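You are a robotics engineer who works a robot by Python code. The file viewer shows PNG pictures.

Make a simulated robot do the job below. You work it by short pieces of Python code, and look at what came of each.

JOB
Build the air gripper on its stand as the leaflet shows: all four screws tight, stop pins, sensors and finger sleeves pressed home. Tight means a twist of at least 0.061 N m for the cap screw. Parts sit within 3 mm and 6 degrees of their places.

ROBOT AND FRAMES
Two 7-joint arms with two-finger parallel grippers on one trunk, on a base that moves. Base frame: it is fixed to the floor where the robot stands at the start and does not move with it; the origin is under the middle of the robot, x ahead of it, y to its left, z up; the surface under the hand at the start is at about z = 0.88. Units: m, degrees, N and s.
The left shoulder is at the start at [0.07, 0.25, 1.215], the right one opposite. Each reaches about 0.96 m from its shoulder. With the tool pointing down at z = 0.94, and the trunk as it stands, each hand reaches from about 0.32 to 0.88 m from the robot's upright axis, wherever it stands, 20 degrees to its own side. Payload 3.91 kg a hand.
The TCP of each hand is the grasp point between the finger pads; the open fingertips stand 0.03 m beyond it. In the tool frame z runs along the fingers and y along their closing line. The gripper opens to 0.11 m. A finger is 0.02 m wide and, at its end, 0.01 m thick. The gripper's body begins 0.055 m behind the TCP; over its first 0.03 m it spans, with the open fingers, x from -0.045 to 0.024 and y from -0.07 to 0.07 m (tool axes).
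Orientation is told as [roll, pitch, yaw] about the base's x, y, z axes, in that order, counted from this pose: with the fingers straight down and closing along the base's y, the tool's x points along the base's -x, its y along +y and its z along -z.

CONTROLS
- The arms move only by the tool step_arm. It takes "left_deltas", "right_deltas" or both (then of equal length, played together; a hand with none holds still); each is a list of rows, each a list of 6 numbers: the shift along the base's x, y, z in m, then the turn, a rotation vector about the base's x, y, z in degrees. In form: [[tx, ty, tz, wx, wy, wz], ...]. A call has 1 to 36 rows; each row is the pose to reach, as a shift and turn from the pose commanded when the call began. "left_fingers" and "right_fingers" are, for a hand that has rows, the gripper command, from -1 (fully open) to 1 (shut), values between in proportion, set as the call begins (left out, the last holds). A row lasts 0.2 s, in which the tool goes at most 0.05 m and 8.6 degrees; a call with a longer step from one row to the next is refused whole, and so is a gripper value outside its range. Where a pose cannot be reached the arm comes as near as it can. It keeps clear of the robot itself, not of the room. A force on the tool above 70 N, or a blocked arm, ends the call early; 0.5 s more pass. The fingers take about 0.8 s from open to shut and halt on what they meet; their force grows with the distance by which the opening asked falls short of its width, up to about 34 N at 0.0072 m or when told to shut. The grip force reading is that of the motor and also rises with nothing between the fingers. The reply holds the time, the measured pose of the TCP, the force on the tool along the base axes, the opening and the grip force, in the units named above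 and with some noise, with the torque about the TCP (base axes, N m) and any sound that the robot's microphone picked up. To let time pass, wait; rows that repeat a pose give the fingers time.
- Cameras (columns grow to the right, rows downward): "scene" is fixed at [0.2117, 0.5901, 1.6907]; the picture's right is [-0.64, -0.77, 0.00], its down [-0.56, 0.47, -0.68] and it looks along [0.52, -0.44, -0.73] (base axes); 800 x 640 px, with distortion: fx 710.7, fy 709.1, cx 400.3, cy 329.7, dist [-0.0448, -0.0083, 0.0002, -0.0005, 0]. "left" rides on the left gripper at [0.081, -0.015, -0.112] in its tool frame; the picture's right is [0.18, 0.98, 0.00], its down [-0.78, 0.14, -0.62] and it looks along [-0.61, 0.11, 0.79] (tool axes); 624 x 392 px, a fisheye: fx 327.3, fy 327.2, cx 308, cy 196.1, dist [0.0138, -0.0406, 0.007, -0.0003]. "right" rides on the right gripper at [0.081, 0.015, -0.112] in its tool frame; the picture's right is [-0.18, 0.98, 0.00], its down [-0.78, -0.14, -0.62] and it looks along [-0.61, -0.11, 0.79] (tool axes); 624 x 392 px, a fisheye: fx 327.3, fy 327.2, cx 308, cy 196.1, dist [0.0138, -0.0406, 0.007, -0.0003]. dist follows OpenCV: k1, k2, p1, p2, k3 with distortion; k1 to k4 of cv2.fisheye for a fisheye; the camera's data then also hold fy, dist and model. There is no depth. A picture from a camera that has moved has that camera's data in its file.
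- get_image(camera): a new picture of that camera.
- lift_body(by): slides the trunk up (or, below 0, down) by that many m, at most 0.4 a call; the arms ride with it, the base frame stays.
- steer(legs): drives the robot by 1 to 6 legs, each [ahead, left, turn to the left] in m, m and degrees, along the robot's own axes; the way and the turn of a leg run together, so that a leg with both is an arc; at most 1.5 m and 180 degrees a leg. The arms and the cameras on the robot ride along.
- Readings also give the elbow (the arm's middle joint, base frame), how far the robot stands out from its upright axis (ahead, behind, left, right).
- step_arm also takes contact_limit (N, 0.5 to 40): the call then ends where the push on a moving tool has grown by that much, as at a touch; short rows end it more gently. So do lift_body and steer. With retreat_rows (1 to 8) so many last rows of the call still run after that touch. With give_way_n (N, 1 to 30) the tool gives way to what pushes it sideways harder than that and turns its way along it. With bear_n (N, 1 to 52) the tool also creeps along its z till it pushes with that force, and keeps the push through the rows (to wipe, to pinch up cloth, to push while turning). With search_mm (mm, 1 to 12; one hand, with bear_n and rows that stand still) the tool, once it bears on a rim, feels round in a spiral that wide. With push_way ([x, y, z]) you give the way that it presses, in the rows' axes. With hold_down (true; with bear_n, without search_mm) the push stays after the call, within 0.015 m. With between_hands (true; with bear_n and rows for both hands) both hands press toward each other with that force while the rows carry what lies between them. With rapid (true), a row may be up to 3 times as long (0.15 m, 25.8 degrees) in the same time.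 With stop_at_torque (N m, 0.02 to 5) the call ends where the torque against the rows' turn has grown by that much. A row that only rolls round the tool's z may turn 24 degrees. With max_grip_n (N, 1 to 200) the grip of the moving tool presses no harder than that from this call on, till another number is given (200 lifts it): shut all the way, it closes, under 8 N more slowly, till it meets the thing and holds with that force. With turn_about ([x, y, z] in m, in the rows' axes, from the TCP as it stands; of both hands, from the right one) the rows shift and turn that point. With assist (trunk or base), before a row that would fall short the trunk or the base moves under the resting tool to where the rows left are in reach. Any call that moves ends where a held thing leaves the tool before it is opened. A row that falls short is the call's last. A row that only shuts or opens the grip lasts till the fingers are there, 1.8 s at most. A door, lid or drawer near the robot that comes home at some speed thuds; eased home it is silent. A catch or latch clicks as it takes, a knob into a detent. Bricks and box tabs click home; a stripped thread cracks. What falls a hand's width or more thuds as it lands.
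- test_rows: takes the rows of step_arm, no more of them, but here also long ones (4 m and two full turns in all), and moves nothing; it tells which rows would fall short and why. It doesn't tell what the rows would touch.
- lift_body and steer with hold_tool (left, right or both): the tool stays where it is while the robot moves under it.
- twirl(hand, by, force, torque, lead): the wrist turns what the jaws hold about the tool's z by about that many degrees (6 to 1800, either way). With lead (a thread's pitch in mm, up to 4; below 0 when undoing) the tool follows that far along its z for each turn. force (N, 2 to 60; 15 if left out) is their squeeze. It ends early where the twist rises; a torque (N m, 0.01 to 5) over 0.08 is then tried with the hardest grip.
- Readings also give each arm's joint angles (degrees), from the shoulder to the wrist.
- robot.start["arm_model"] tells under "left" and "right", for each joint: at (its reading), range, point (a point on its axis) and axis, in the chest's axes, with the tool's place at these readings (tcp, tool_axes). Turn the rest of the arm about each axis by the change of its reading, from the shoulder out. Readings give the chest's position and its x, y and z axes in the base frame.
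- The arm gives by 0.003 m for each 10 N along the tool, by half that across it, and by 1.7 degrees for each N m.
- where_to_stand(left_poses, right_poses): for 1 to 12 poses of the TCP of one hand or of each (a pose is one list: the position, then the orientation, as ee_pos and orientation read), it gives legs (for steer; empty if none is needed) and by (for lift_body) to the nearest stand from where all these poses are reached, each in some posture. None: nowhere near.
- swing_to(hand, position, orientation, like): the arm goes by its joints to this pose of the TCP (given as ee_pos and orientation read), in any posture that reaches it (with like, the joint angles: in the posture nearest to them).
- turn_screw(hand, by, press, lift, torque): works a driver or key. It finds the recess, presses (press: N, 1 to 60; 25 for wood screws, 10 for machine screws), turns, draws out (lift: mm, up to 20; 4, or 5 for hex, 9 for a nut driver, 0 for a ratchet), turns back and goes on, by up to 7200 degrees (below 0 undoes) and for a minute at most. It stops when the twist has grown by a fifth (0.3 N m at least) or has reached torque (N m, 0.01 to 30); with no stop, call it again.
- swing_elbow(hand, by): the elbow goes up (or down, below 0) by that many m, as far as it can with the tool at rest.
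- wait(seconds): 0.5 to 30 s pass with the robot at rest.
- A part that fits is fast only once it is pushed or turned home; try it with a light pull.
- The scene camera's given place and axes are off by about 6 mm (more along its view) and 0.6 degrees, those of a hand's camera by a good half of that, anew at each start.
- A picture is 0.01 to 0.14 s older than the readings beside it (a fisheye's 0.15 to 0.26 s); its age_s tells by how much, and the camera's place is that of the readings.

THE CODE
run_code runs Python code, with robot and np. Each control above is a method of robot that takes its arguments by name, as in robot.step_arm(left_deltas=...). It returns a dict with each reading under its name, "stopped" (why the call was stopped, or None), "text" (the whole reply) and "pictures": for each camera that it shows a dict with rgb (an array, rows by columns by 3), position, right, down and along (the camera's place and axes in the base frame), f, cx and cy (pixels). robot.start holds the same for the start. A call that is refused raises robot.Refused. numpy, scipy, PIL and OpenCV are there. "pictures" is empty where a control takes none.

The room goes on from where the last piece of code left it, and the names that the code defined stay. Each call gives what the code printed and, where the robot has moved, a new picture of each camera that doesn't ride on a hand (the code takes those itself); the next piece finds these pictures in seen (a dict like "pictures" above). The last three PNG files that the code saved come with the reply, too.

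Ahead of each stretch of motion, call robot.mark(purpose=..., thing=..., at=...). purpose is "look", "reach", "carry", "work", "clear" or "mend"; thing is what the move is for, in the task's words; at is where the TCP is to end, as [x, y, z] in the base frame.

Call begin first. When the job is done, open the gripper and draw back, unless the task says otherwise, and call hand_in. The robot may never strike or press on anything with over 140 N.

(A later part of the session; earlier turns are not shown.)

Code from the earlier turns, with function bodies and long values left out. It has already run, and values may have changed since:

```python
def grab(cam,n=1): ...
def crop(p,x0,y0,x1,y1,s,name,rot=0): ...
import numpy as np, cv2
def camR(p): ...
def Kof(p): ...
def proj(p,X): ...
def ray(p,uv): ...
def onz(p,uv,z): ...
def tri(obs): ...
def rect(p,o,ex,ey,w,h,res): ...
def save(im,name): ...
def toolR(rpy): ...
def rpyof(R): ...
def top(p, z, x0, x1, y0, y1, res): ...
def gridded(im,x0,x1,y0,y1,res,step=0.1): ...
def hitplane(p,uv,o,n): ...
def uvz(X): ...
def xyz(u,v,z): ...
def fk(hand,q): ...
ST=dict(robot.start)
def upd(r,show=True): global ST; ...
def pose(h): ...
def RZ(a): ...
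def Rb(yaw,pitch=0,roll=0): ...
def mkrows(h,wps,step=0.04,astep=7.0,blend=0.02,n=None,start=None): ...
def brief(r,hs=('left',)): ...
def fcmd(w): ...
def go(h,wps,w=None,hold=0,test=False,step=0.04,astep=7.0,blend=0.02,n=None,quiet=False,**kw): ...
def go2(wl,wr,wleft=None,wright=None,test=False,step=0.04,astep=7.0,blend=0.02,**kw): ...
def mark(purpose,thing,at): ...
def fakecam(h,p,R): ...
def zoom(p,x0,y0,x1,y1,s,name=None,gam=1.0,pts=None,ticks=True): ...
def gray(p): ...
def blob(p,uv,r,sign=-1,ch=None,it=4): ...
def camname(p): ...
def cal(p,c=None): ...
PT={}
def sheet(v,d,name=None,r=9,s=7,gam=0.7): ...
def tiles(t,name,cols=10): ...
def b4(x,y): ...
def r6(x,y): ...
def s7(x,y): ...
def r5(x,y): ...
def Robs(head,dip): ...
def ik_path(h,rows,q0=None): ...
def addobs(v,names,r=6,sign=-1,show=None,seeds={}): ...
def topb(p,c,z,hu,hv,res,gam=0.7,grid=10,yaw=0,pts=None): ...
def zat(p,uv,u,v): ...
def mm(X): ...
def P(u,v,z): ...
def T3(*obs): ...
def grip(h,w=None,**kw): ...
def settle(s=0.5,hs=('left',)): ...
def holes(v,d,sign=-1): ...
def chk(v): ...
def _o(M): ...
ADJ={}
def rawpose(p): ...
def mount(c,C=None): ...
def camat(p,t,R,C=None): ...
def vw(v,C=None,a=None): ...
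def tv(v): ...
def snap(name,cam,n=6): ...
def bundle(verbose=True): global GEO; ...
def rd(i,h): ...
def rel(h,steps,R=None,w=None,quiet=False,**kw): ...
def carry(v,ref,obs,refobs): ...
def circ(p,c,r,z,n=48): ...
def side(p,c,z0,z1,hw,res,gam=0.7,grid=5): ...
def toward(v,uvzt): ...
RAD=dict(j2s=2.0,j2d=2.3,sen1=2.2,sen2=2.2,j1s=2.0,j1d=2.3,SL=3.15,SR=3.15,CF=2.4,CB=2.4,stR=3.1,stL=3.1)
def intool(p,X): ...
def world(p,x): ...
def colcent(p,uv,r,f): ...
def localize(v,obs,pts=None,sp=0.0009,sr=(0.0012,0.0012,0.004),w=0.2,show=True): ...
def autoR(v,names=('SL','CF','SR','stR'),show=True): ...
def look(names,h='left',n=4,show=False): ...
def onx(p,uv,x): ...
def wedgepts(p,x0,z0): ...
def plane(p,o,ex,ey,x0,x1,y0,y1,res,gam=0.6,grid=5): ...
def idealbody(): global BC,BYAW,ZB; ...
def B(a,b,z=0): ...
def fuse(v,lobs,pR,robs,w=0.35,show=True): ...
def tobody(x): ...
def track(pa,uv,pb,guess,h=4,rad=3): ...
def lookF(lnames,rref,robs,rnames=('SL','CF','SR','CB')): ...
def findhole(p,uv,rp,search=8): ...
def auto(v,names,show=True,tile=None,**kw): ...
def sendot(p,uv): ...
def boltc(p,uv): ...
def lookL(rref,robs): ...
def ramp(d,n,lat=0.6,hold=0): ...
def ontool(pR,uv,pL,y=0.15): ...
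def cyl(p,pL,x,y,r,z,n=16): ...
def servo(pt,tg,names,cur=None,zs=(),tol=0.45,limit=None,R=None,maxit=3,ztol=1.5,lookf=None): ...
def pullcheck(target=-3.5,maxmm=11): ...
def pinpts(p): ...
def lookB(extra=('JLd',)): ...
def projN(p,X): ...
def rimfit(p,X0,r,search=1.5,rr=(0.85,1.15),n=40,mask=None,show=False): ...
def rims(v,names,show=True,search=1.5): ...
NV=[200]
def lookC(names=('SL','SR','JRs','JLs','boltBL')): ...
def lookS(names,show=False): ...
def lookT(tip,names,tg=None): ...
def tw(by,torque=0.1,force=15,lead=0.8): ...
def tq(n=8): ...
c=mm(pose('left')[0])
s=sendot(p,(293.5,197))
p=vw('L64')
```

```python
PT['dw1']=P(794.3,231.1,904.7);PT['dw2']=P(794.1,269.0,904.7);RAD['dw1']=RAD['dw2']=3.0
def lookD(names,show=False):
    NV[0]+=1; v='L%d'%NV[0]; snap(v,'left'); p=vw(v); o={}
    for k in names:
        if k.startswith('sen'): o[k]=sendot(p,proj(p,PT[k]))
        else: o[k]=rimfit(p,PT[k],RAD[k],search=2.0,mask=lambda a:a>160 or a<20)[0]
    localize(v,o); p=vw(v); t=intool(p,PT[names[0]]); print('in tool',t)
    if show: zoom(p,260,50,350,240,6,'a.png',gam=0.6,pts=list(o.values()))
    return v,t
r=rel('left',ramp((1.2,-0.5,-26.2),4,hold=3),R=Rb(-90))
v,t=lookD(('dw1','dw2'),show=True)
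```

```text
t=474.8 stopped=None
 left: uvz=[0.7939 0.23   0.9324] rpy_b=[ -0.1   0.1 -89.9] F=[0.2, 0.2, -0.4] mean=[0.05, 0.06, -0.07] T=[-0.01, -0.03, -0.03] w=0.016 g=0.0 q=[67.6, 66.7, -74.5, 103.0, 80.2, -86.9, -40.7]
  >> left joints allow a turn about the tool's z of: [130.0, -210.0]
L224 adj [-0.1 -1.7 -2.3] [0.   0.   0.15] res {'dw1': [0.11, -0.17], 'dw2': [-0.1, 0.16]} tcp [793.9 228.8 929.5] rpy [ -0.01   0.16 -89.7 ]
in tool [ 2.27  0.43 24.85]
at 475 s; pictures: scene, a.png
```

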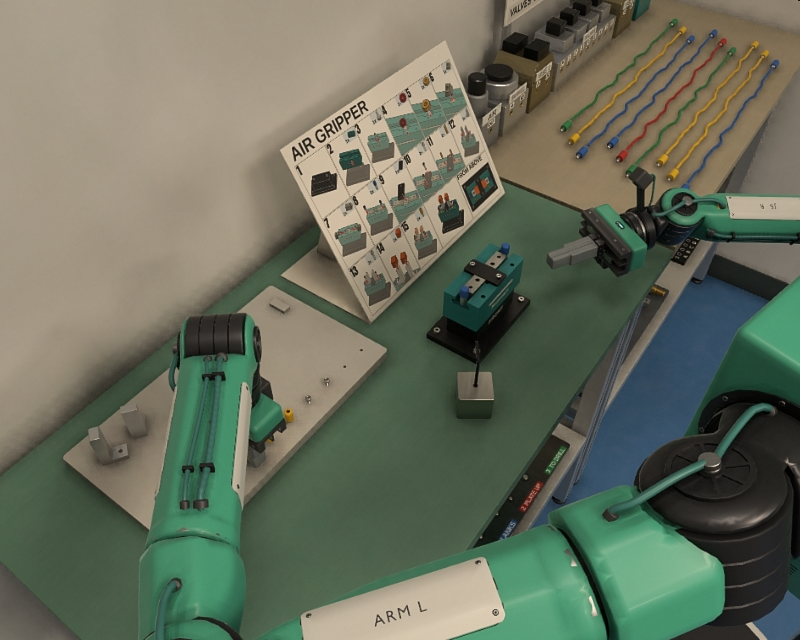

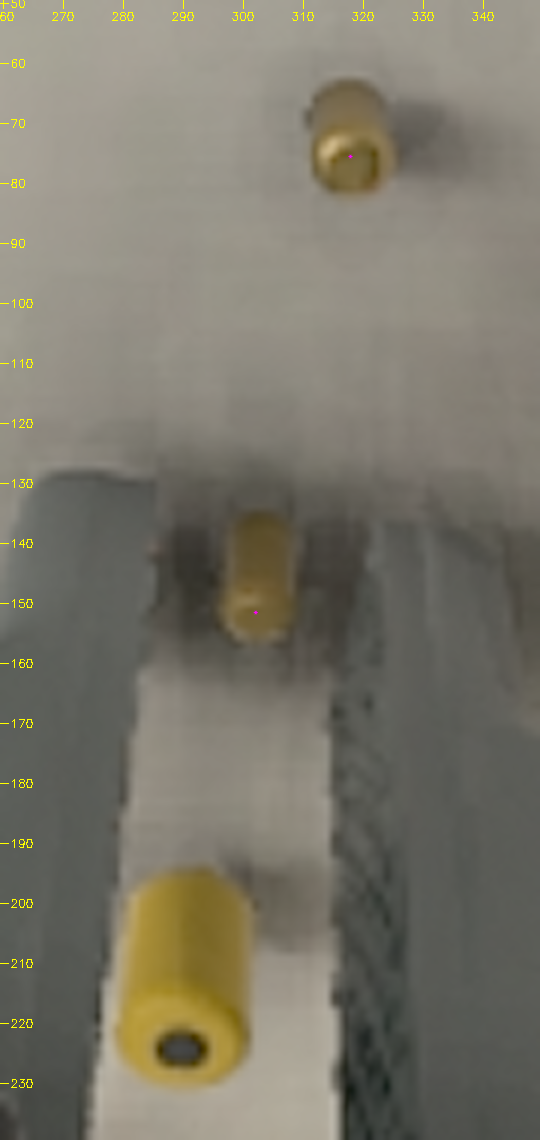

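```python
v,t=lookD(('dw1','dw2','sen2'))
r=grip('left')
tg=mm(PT['JRd'])
mark('carry','dowel',P(tg[0],tg[1],1019))
c=mm(pose('left')[0])
r=go('left',[(P(c[0],c[1],950),None),(P(c[0],c[1],985),None),(P(760,30,1060),Rb(-90)),(P(tg[0]+2,tg[1]+8,1060),Rb(-90)),(P(tg[0],tg[1]-1.5,1052),Rb(-90)),(P(tg[0],tg[1]-1.5,1038),Rb(-90))],hold=3,blend=0.012)
snap('L65','left'); snap('R65','right')
zoom(vw('L65'),210,0,410,200,6,'a.png',gam=0.6)
zoom(vw('R65'),300,25,400,115,11,'b.png',gam=0.6)
```

```text
L225 adj [-0.2 -1.2 -0.7] [-0.    0.    0.28] res {'dw1': [0.07, -0.87], 'dw2': [-0.11, 0.25], 'sen2': [0.04, 0.18]} tcp [793.8 229.3 931.1] rpy [ -0.01   0.15 -89.58]
in tool [ 1.77  0.48 26.4 ]
t=475.4 stopped=None
 left: uvz=[0.794  0.2301 0.9325] rpy_b=[ -0.1   0.1 -89.9] F=[1.0, 1.0, -0.2] mean=[0.76, -0.01, 0.12] T=[-0.03, -0.07, -0.03] w=0.0044 g=34.2 q=[67.6, 66.7, -74.4, 103.0, 80.2, -86.9, -40.7]
  >> left joints allow a turn about the tool's z of: [130.0, -210.0]
t=479.7 stopped=None
 left: uvz=[ 0.6904 -0.1982  1.0386] rpy_b=[  0.2  -0.1 -90. ] F=[0.2, -0.2, 0.1] mean=[-0.26, -0.01, 0.01] T=[0.03, -0.03, 0.03] w=0.0044 g=34.1 q=[82.6, 14.2, -78.6, 94.7, 83.1, -99.9, 3.0]
  >> left joints allow a turn about the tool's z of: [170.0, -170.0]
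at 480 s; pictures: scene, a.png, b.png
```

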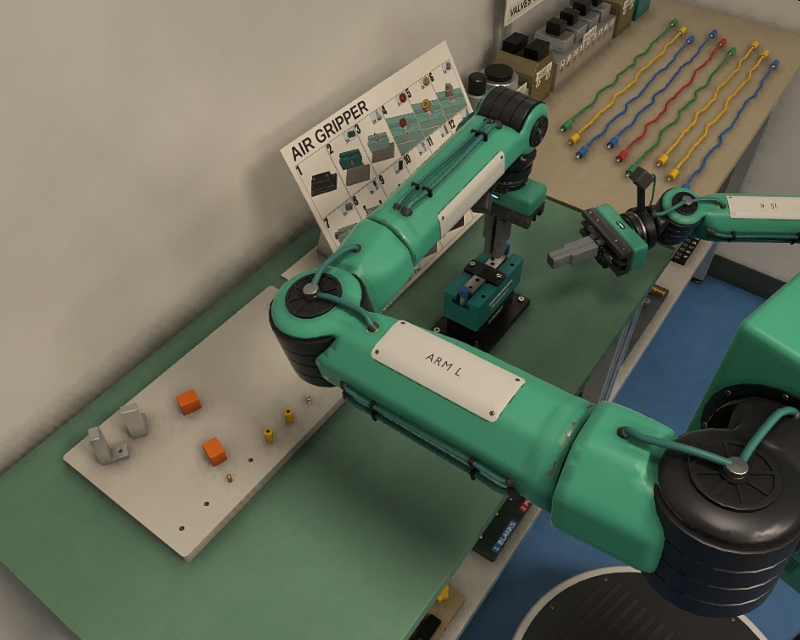

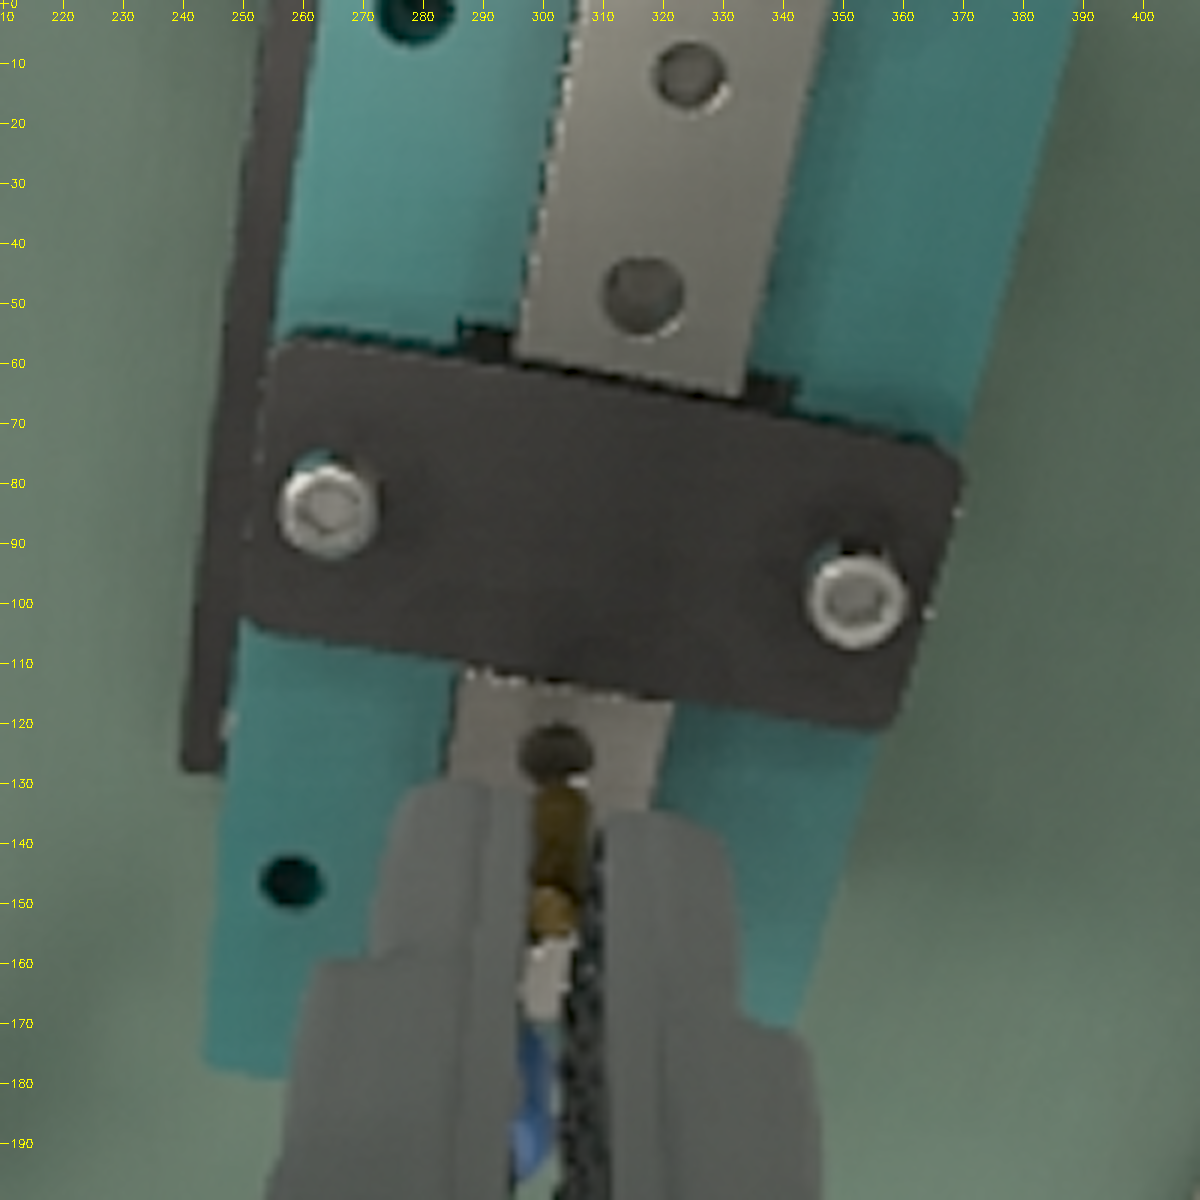

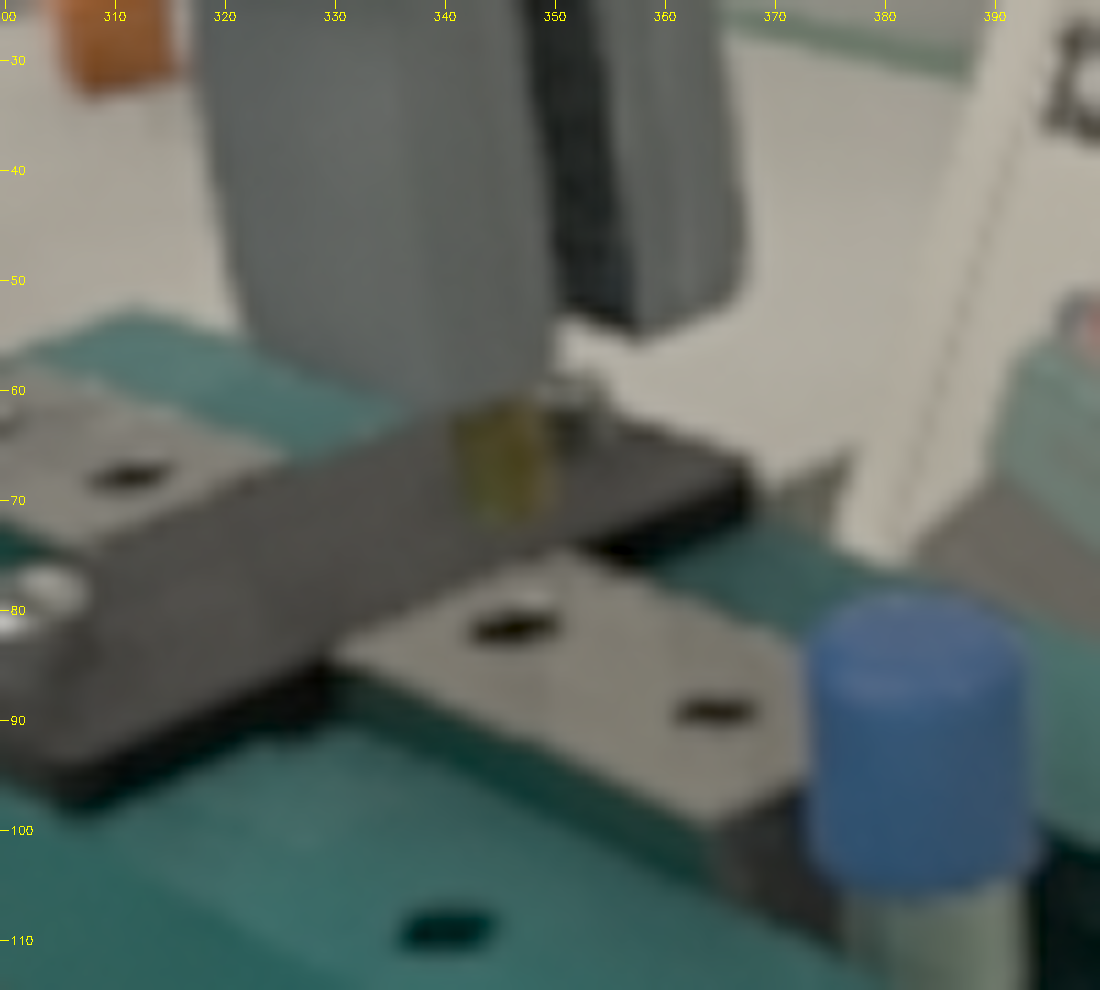

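```python
o=rims('L65',('SR','JLs','JLd','hF','hB'))
p=vw('L65'); autoR('R65',('SL','SR')); pR=vw('R65')
h=rimfit(p,PT['JRd'],3.15,mask=lambda a:a<200 or a>340); print(h, mm(PT['JRd']))
uv=blob(pR,(346.2,81.7),3.5); print(uv,T3(('L65',h[0]),('R65',uv)))
X,res=T3(('L65',(303.0,134.3)),('R65',(345.7,71.4))); print(X,res,intool(p,P(*X)))
print(ontool(pR,(345.7,71.4),p),ontool(pR,(344.8,62),p))
t=intool(p,P(*X))
zoom(p,287,115,318,162,22,'a.png',gam=0.6,pts=list(cyl(p,p,t[0],t[1],3.0,t[2]-1))+list(cyl(p,p,t[0],t[1],3.0,27)))
zoom(pR,333,55,360,87,30,'b.png',gam=0.5,pts=list(cyl(pR,p,t[0],t[1],3.0,t[2]-1))+list(cyl(pR,p,t[0],t[1],3.0,36)))
```

```text
L65 adj [ 0.7 -0.8  0.2] [-0.    0.01 -0.37] res {'SR': [-0.14, -0.04], 'JLs': [0.07, -0.13], 'JLd': [0.1, -0.05], 'hF': [0.2, 0.29], 'hB': [-0.26, -0.01]} tcp [ 690.9 -198.1 1038.3] rpy [  0.2   -0.06 -90.18]
R65 adj [-0.4 -0.3 -0.6] [ 0.02  0.   -0.07] res {'SL': [0.05, -0.2], 'SR': [-0.05, 0.17]} tcp [ 606.5 -274.5  990.8] rpy [   0.4    84.07 -122.5 ]
(array([302.1667, 125.7459]), array([ 691.007, -196.009,  985.7  ]), np.float64(3.4187702138259732)) [ 690.9 -196.   985.7]
[346.205   81.7244] (array([ 690.7, -195.8,  985.7]), [[-0.4, -0.4], [0.4, -0.2]])
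[ 691.2 -196.6  993.8] [[-0.8, -0.7], [0.7, -0.3]] [ 1.54  0.18 44.45]
[ 2.3741  0.15   44.8672] [ 1.9013  0.15   37.5954]
at 480 s; pictures: a.png, b.png
```

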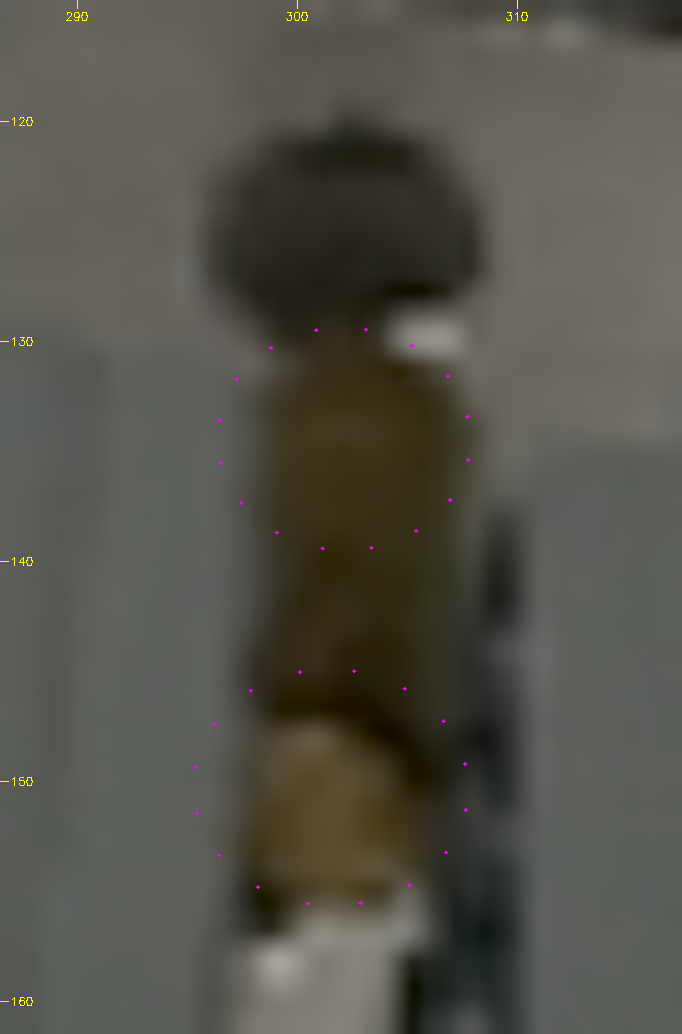

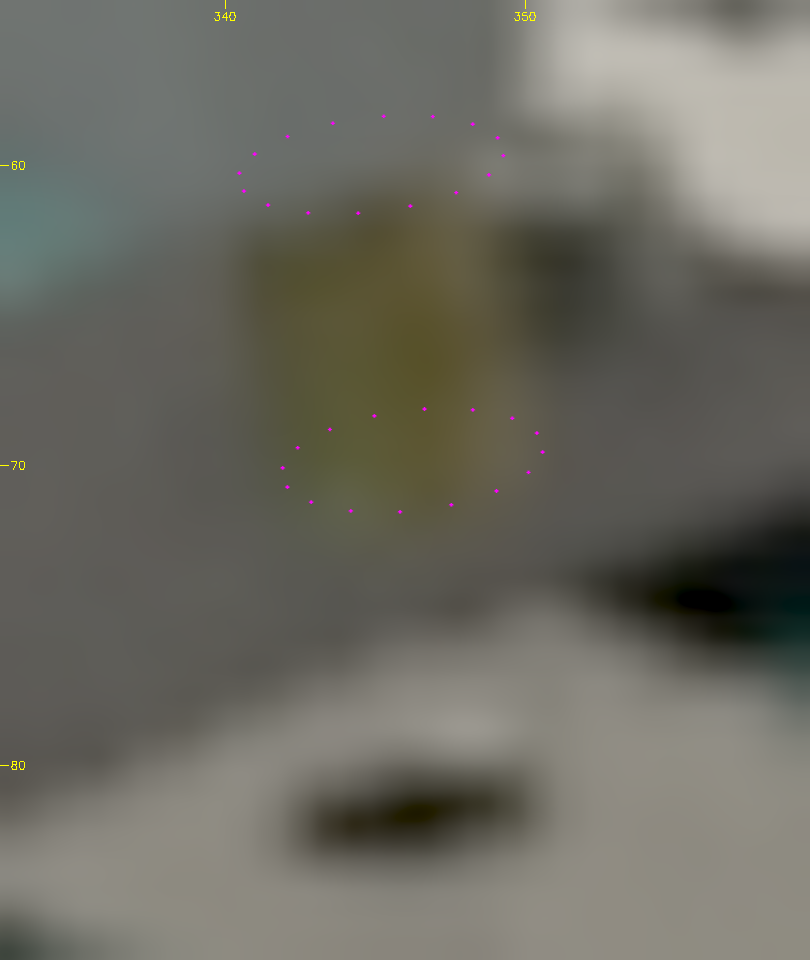

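```python
def insert(tip,tg,names,depth,above=1.4,X=None,tol=0.5,maxit=3,cl=4.5,step=1.2,gain=0.75):
    """bring tip over tg, then feed down by up to depth mm below tg"""
    tg=np.array(tg,float)
    if X is None: v,X=lookT(tip,names,tg)
    for it in range(maxit):
        e=tg-X; dz=e[2]+above
        if np.hypot(e[0],e[1])<tol and dz>-1.2: break
        dz=min(dz,0) if dz<-0.3 else max(0,dz)
        n=max(1,int(np.ceil(abs(dz)/5)))
        r=rel('left',ramp((e[0]*gain,e[1]*gain,dz),n,hold=3) if n>1 else [(e[0]*gain,e[1]*gain,dz)]*4,quiet=True)
        v,X=lookT(tip,names,tg)
    e=tg-X
    if np.hypot(e[0],e[1])>tol+0.25: print('not centred'); return X
    a,b=e[0]*gain,e[1]*gain; tot=-e[2]+depth
    n=int(np.ceil((tot-0.8)/step))
    rows=[(a,b,-0.1),(a,b,-0.8)]+[(a,b,-0.8-(tot-0.8)*i/n) for i in range(1,n+1)]
    r=rel('left',rows,contact_limit=cl)
    v,X=lookT(tip,names,tg); return X
tip=np.array([1.55,0.15,44.5]); tg=(690.95,-196.0,985.7)
X=insert(tip,tg,('SR','JLs','JLd','hF','hB'),12.5,X=mm(world(vw('L65'),tip)))
snap('R66','right'); zoom(vw('R66'),300,25,400,115,11,'b.png',gam=0.6)
```

```text
L226 adj [0.2 1.1 0.9] [-0.    0.01 -0.4 ] res {'SR': [-0.15, 0.08], 'JLs': [-0.0, -0.08], 'JLd': [0.2, -0.06], 'hF': [0.1, 0.05], 'hB': [-0.17, 0.01]} tcp [ 690.6 -196.3 1031.2] rpy [  0.17   0.06 -90.17]
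tip [ 690.9 -194.7  986.8] to go [ 0.05 -1.3  -1.1 ]
L227 adj [0.3 1.1 0.7] [ 0.    0.01 -0.43] res {'SR': [-0.1, 0.01], 'JLs': [0.06, -0.11], 'JLd': [0.28, -0.11], 'hF': [0.04, 0.23], 'hB': [-0.31, -0.01]} tcp [ 690.9 -196.9 1031.1] rpy [  0.18   0.06 -90.21]
tip [ 691.2 -195.3  986.6] to go [-0.25 -0.7  -0.9 ]
L228 adj [-0.5  0.7  1.5] [-0.01  0.02 -0.33] res {'SR': [-0.15, 0.11], 'JLs': [0.09, -0.09], 'JLd': [0.24, -0.12], 'hF': [0.07, 0.2], 'hB': [-0.34, -0.07]} tcp [ 691.1 -197.3 1031.4] rpy [  0.2    0.02 -90.16]
tip [ 691.4 -195.7  986.9] to go [-0.45 -0.3  -1.2 ]
t=485.4 stopped=None
 left: uvz=[ 0.6916 -0.1989  1.0179] rpy_b=[  0.2   0.  -90. ] F=[-0.5, -0.2, 1.4] mean=None T=[0.01, 0.03, -0.01] w=0.0044 g=33.5 q=[82.3, 14.2, -80.6, 94.5, 82.6, -97.9, 3.0]
  >> left joints allow a turn about the tool's z of: [170.0, -170.0]
L229 adj [-0.9  1.1  1.7] [ 0.01  0.   -0.41] res {'SR': [-0.02, 0.0], 'JLs': [0.06, -0.22], 'JLd': [0.17, -0.05], 'hF': [0.01, 0.11], 'hB': [-0.3, 0.12]} tcp [ 690.3 -197.3 1019.4] rpy [  0.16   0.05 -90.16]
tip [ 690.6 -195.7  974.9] to go [ 0.35 -0.3  10.8 ]
at 485 s; pictures: scene, b.png
```

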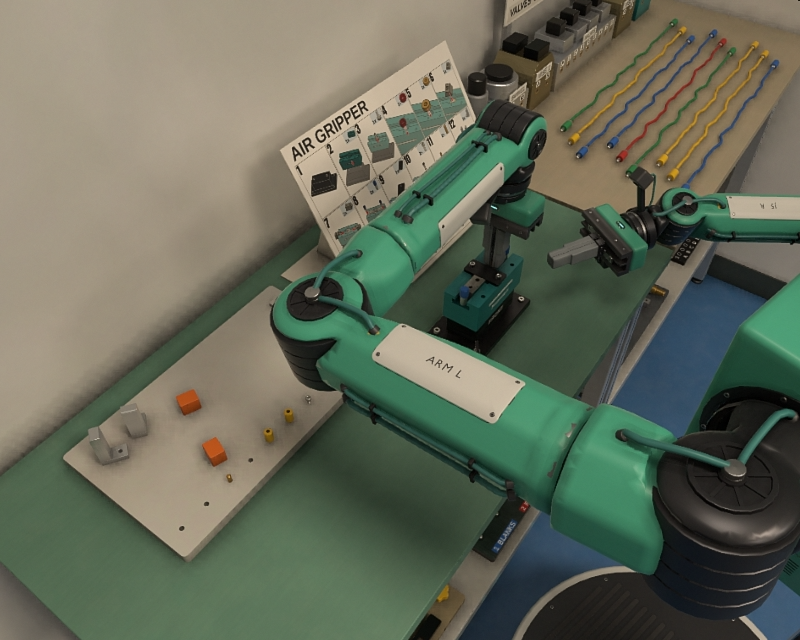

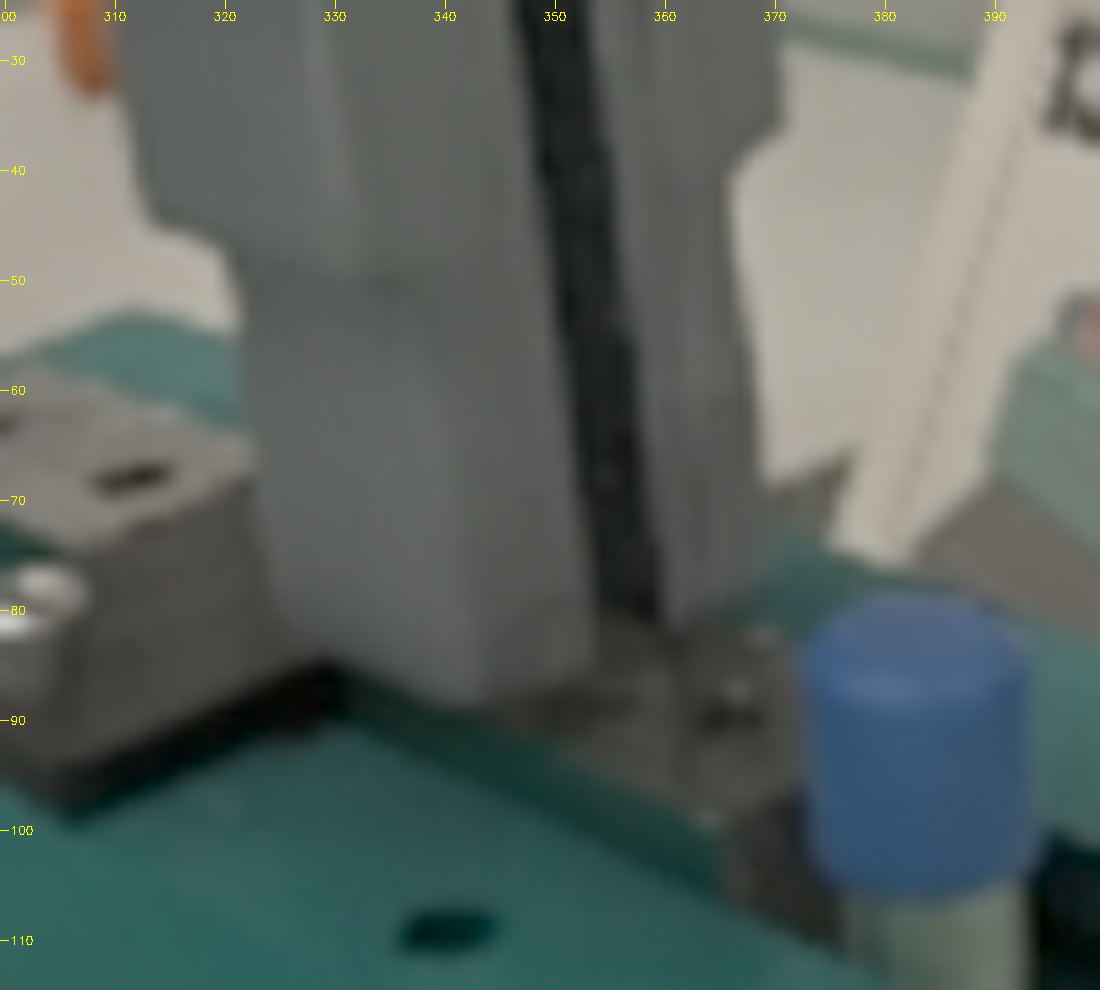

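```python
r=rel('left',[(0,0,-0.7),(0,0,-1.4),(0,0,-1.4),(0,0,-1.4)],contact_limit=5)
mark('clear','dowel',P(691,-197,1045))
r=rel('left',[(0,0,0.5),(0,0,1),(0,0,4),(0,0,20)],w=0.016,quiet=True)
mark('reach','dowel',P(794.1,269,931))
r=go('left',[(P(693,-190,1050),None),(P(765,50,1050),Rb(-90)),(P(794.1,269,1000),Rb(-90)),(P(794.1,269,945),Rb(-90))],hold=3)
v,t=lookD(('dw2','sen2'),show=True)
snap('R67','right'); zoom(vw('R67'),300,45,400,115,11,'b.png',gam=0.6)
```

```text
t=486.4 stopped=None
 left: uvz=[ 0.6914 -0.1989  1.0178] rpy_b=[  0.3  -0.1 -90. ] F=[0.4, -0.4, 4.7] mean=[1.16, -0.59, 4.57] T=[0.02, 0.0, 0.0] w=0.0044 g=34.0 q=[82.2, 14.3, -80.6, 94.6, 82.5, -97.8, 3.0]
  >> left joints allow a turn about the tool's z of: [170.0, -170.0]
t=492.7 stopped=None
 left: uvz=[0.793  0.2713 0.9452] rpy_b=[  0.1  -0.1 -89.9] F=[-0.7, 0.4, 0.4] mean=[-0.18, 0.2, -0.04] T=[-0.01, 0.0, 0.0] w=0.0164 g=0.0 q=[69.0, 71.1, -75.6, 102.4, 82.1, -85.8, -45.4]
  >> left joints allow a turn about the tool's z of: [120.0, -210.0]
L230 adj [ 0.2  0.3 -0.6] [ 0.01 -0.01 -2.49] res {'dw2': [0.15, 0.03], 'sen2': [-0.18, -0.05]} tcp [793.2 271.2 944.2] rpy [  0.16   0.05 -92.24]
in tool [-2.23  0.91 39.47]
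at 493 s; pictures: scene, a.png, b.png
```

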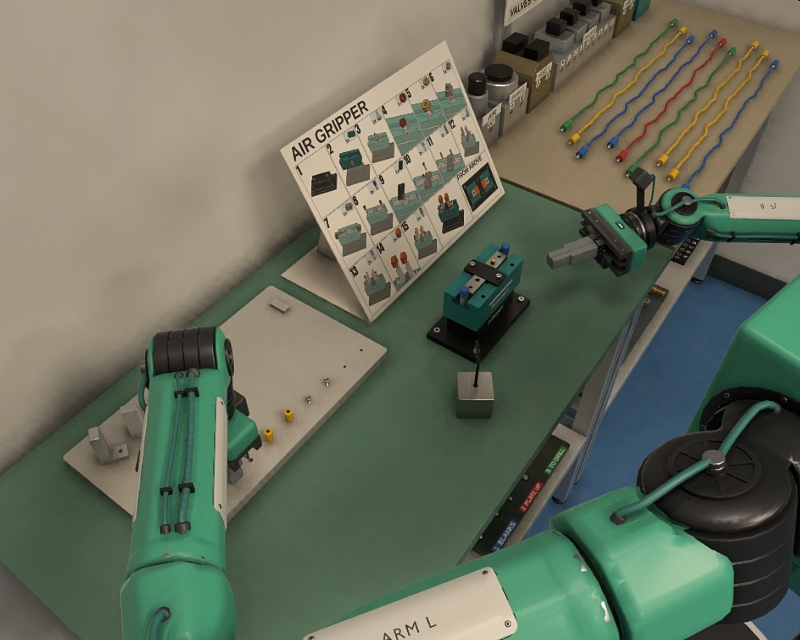

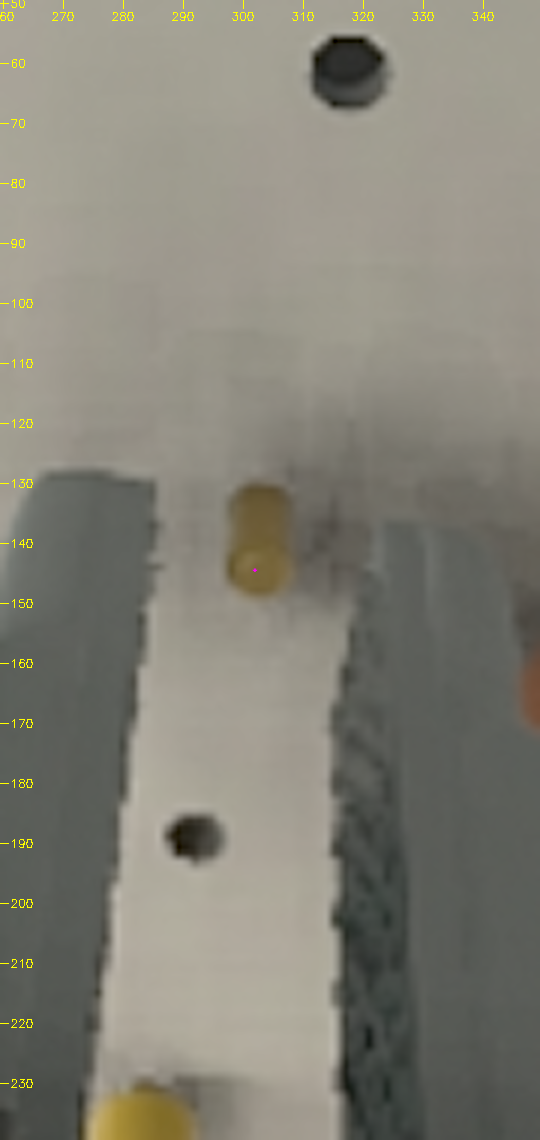

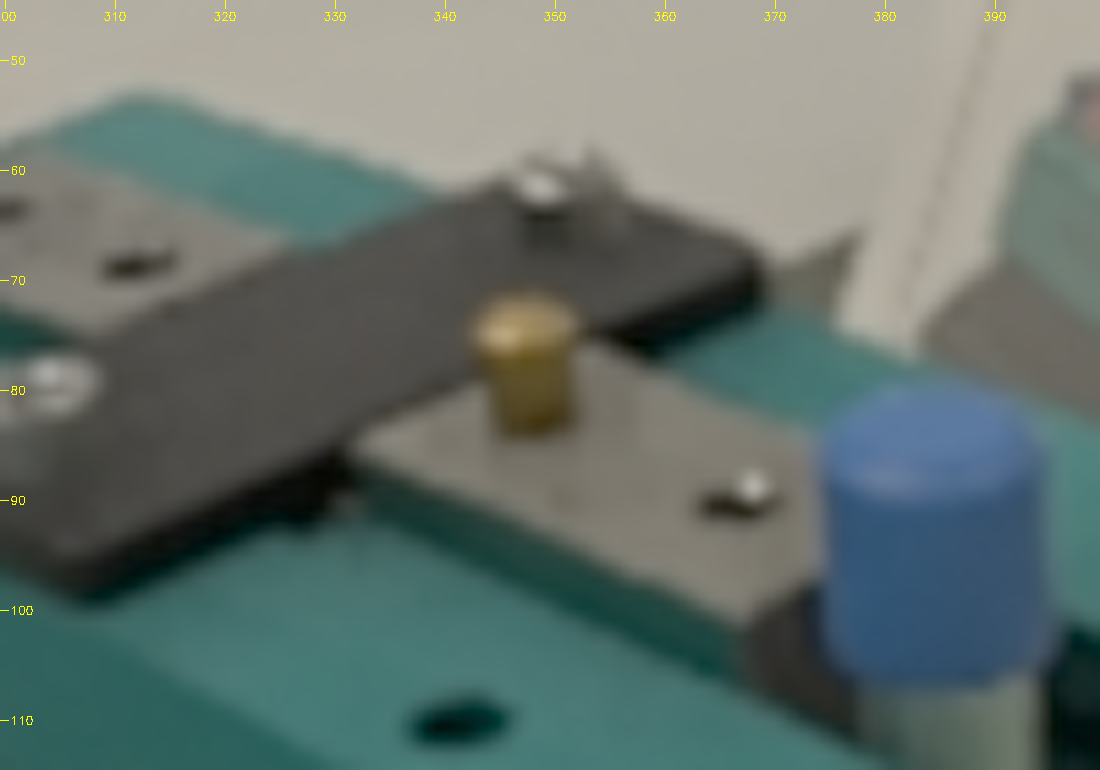

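```python
PT['dh1']=P(794.35,231.2,894.8);RAD['dh1']=3.15
ADJ.pop('L230',None)
p=vw('L230'); localize('L230',{'dw2':rimfit(p,PT['dw2'],3.0,search=2.0,mask=lambda a:a>160 or a<20)[0],'dh1':rimfit(p,PT['dh1'],3.15,search=2.5)[0]})
t=intool(vw('L230'),PT['dw2']); print(t)
r=rel('left',ramp((t[1]-0.3,t[0]*0.7,26.3-t[2]),2,hold=3))
NV[0]+=1; v='L%d'%NV[0]; snap(v,'left'); p=vw(v)
localize(v,{'dw2':rimfit(p,PT['dw2'],3.0,search=2.0,mask=lambda a:a>160 or a<20)[0],'dh1':rimfit(p,PT['dh1'],3.15,search=2.5)[0]})
t=intool(vw(v),PT['dw2']); print(v,t)
if abs(t[1])<1.5 and abs(t[0])<3 and 24<t[2]<27.8:
    r=grip('left')
    tg=mm(PT['JLd'])
    mark('carry','dowel',P(tg[0],tg[1],1019))
    c=mm(pose('left')[0])
    r=go('left',[(P(c[0],c[1],950),None),(P(c[0],c[1],985),None),(P(760,50,1060),Rb(-90)),(P(tg[0]+2,tg[1]+8,1060),Rb(-90)),(P(tg[0],tg[1]-t[0],1052),Rb(-90)),(P(tg[0],tg[1]-t[0],1037),Rb(-90))],hold=3,blend=0.012)
    snap('L68','left'); snap('R68','right')
    zoom(vw('L68'),210,20,410,220,6,'a.png',gam=0.6)
    zoom(vw('R68'),270,15,370,105,11,'b.png',gam=0.6)
```

```text
L230 adj [0.  1.  0.9] [-0.02  0.   -0.04] res {'dw2': [0.06, -0.24], 'dh1': [-0.07, 0.28]} tcp [793.  271.9 945.6] rpy [  0.16   0.02 -89.8 ]
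[-2.88  0.95 40.91]
t=493.8 stopped=None
 left: uvz=[0.7936 0.2667 0.9297] rpy_b=[  0.1  -0.1 -89.9] F=[0.3, 0.5, -0.4] mean=[0.41, 0.04, -0.07] T=[-0.01, 0.01, -0.02] w=0.0164 g=0.0 q=[67.6, 70.5, -76.0, 101.8, 81.1, -84.3, -45.3]
  >> left joints allow a turn about the tool's z of: [120.0, -210.0]
L231 adj [0.5 0.2 1.4] [-0.02 -0.01  0.27] res {'dw2': [-0.09, -0.19], 'dh1': [0.13, 0.27]} tcp [793.4 268.3 930.9] rpy [  0.14   0.1  -89.6 ]
L231 [ 0.66  0.64 26.16]
t=494.5 stopped=None
 left: uvz=[0.7935 0.267  0.9297] rpy_b=[  0.2   0.  -90.2] F=[-0.2, 0.8, 1.3] mean=[0.08, -0.13, 0.09] T=[0.02, 0.03, 0.02] w=0.0043 g=33.5 q=[67.6, 70.5, -76.0, 101.8, 81.2, -84.3, -45.6]
  >> left joints allow a turn about the tool's z of: [120.0, -210.0]
t=498.8 stopped=None
 left: uvz=[ 0.6919 -0.1512  1.0381] rpy_b=[  0.2   0.  -90.2] F=[0.4, 0.4, 0.4] mean=[0.02, 0.02, 0.04] T=[-0.02, -0.02, 0.0] w=0.0043 g=34.0 q=[83.2, 20.7, -78.7, 100.6, 85.1, -99.8, 2.4]
  >> left joints allow a turn about the tool's z of: [170.0, -170.0]
at 499 s; pictures: scene, a.png, b.png
```

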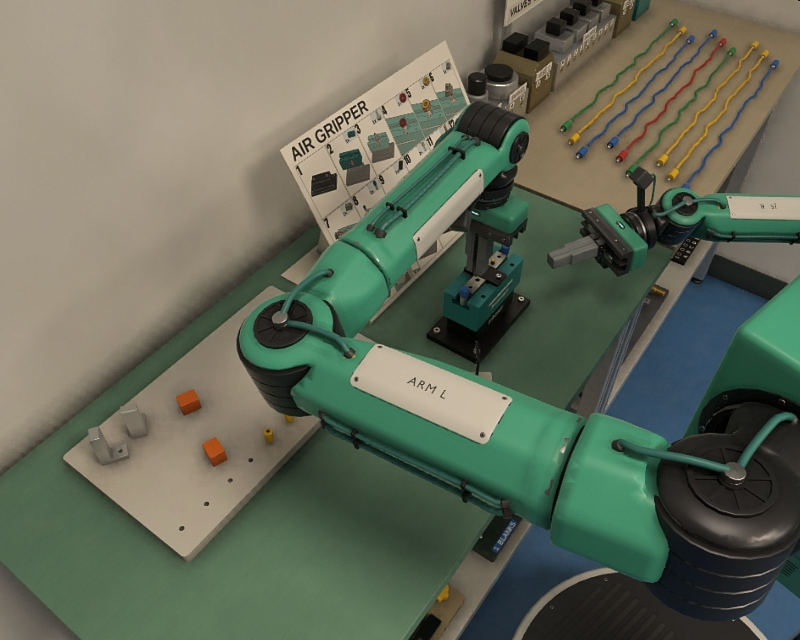

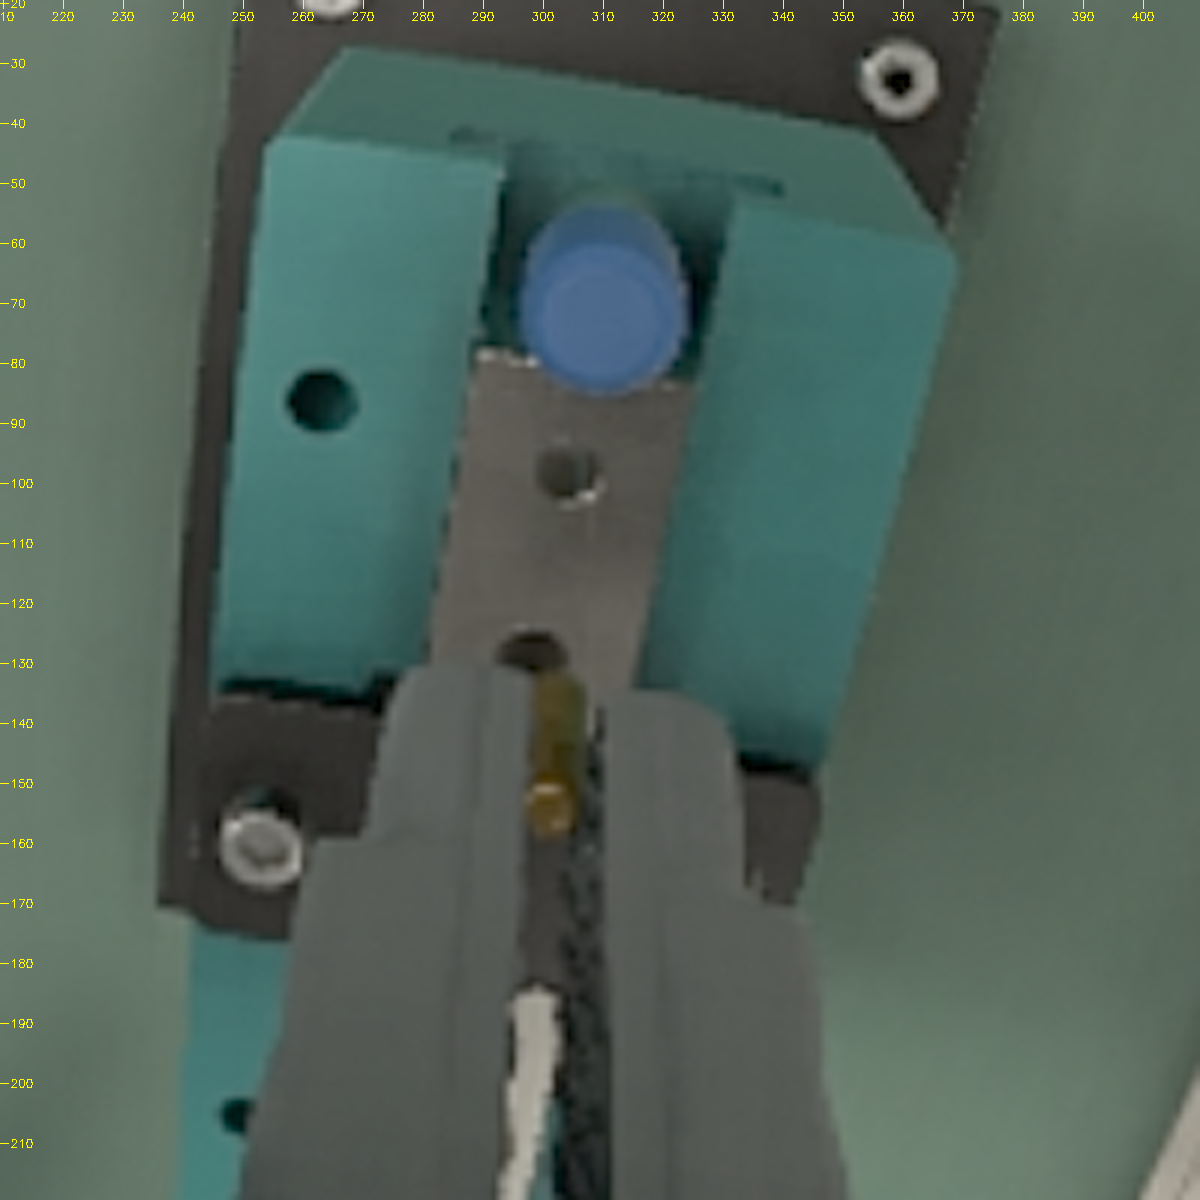

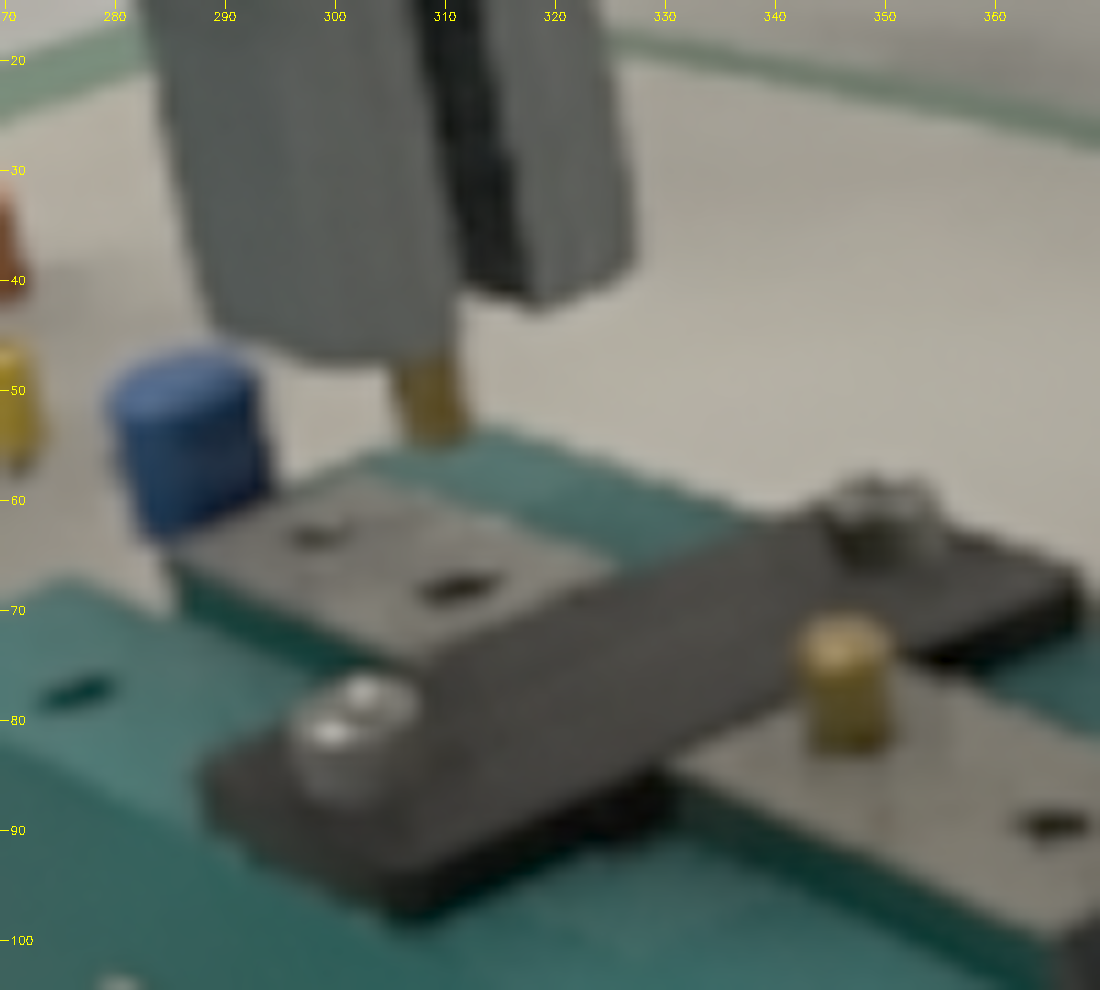

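```python
o=rims('L68',('SL','JLs','hF','boltBL'))
p=vw('L68'); autoR('R68',('SL','SR')); pR=vw('R68')
h=rimfit(p,PT['JLd'],3.2,mask=lambda a:20<a<200); print(h, mm(PT['JLd']))
uv=blob(pR,(311.2,68),3.5); print(uv,T3(('L68',h[0]),('R68',uv)))
X,res=T3(('L68',(302.6,135.5)),('R68',(309.2,54.3))); print(X,res,intool(p,P(*X)))
print(ontool(pR,(309.2,54.3),p),ontool(pR,(308.2,47.5),p))
t=intool(p,P(*X))
zoom(p,287,115,318,162,22,'a.png',gam=0.6,pts=list(cyl(p,p,t[0],t[1],3.0,t[2]-1))+list(cyl(p,p,t[0],t[1],3.0,27)))
```

```text
L68 adj [ 0.6 -0.6  2. ] [0.01 0.02 0.16] res {'SL': [-0.09, 0.2], 'JLs': [0.28, -0.12], 'hF': [-0.1, 0.02], 'boltBL': [-0.05, -0.08]} tcp [ 692.5 -151.5 1038.8] rpy [  0.01   0.03 -89.99]
R68 adj [-0.6 -0.7 -1.3] [ 0.01  0.   -0.02] res {'SL': [-0.0, -0.09], 'SR': [0.0, 0.11]} tcp [ 606.6 -274.9  991.1] rpy [  -0.99   84.03 -123.78]
(array([298.3637, 129.4623]), array([ 690.786 , -152.1384,  985.7   ]), np.float64(2.9368868859401758)) [ 690.7 -152.3  985.7]
[311.0682  68.125 ] (array([ 690.5, -152.1,  985.5]), [[-0.4, -0.3], [0.3, -0.1]])
[ 692.7 -149.7  996.5] [[-0.3, -0.3], [0.3, -0.1]] [ 1.73  0.24 42.27]
[ 2.0247  0.15   42.446 ] [ 1.4996  0.15   36.4143]
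at 499 s; pictures: a.png
```

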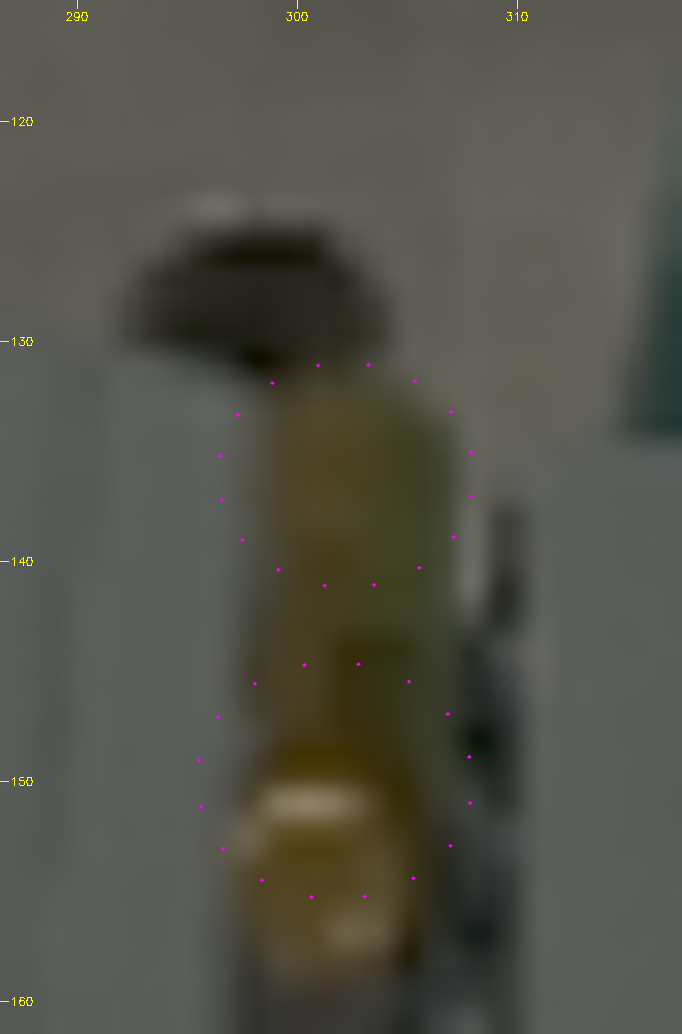

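```python
tip=np.array([1.7,0.2,42.3]); tg=(690.7,-152.25,985.7)
X=insert(tip,tg,('SL','JLs','hF','boltBL'),12.0,X=mm(world(vw('L68'),tip)),gain=0.8)
snap('R69','right'); zoom(vw('R69'),270,15,370,105,11,'b.png',gam=0.6)
```

```text
L232 adj [ 1.4  0.6 -0.1] [-0.02  0.01  0.01] res {'SL': [-0.36, 0.15], 'JLs': [0.61, -0.12], 'hF': [-0.0, -0.08], 'boltBL': [-0.06, 0.07]} tcp [ 690.3 -153.1 1028.7] rpy [ -0.01   0.09 -90.04]
tip [ 690.5 -151.4  986.4] to go [ 0.2  -0.85 -0.7 ]
L233 adj [1.3 0.5 0.2] [-0.01  0.01  0.09] res {'SL': [-0.26, 0.09], 'JLs': [0.33, -0.07], 'hF': [0.02, -0.04], 'boltBL': [-0.05, 0.03]} tcp [ 690.6 -153.6 1029.2] rpy [  0.     0.1  -89.95]
tip [ 690.8 -151.8  986.9] to go [-0.1  -0.45 -1.2 ]
t=504.2 stopped=stopped in row 13 (left hand): the force on the tool changed by as much as was asked; the commanded pose now lies on the row's line, as far along as the tool got
 left: uvz=[ 0.6896 -0.155   1.0172] rpy_b=[  0.2   0.  -90.2] F=[0.9, -0.1, 0.0] mean=None T=[0.0, 0.0, 0.0] w=0.0043 g=34.1 q=[81.5, 20.4, -79.7, 100.7, 83.2, -98.6, 2.6]
  >> left joints allow a turn about the tool's z of: [170.0, -170.0]
  >> stopped in row 13 (left hand): the force on the tool changed by as much as was asked; the commanded pose now lies on the row's line, as far along as the tool got
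L234 adj [ 1.6  0.4 -0.6] [-0.01  0.08  0.22] res {'SL': [-0.23, 0.08], 'JLs': [1.06, -0.02], 'hF': [0.01, -0.06], 'boltBL': [-0.29, -0.02]} tcp [ 690.1 -154.  1016.9] rpy [  0.09   0.08 -89.93]
tip [ 690.4 -152.2  974.6] to go [ 0.3  -0.05 11.1 ]
at 504 s; pictures: scene, b.png
```

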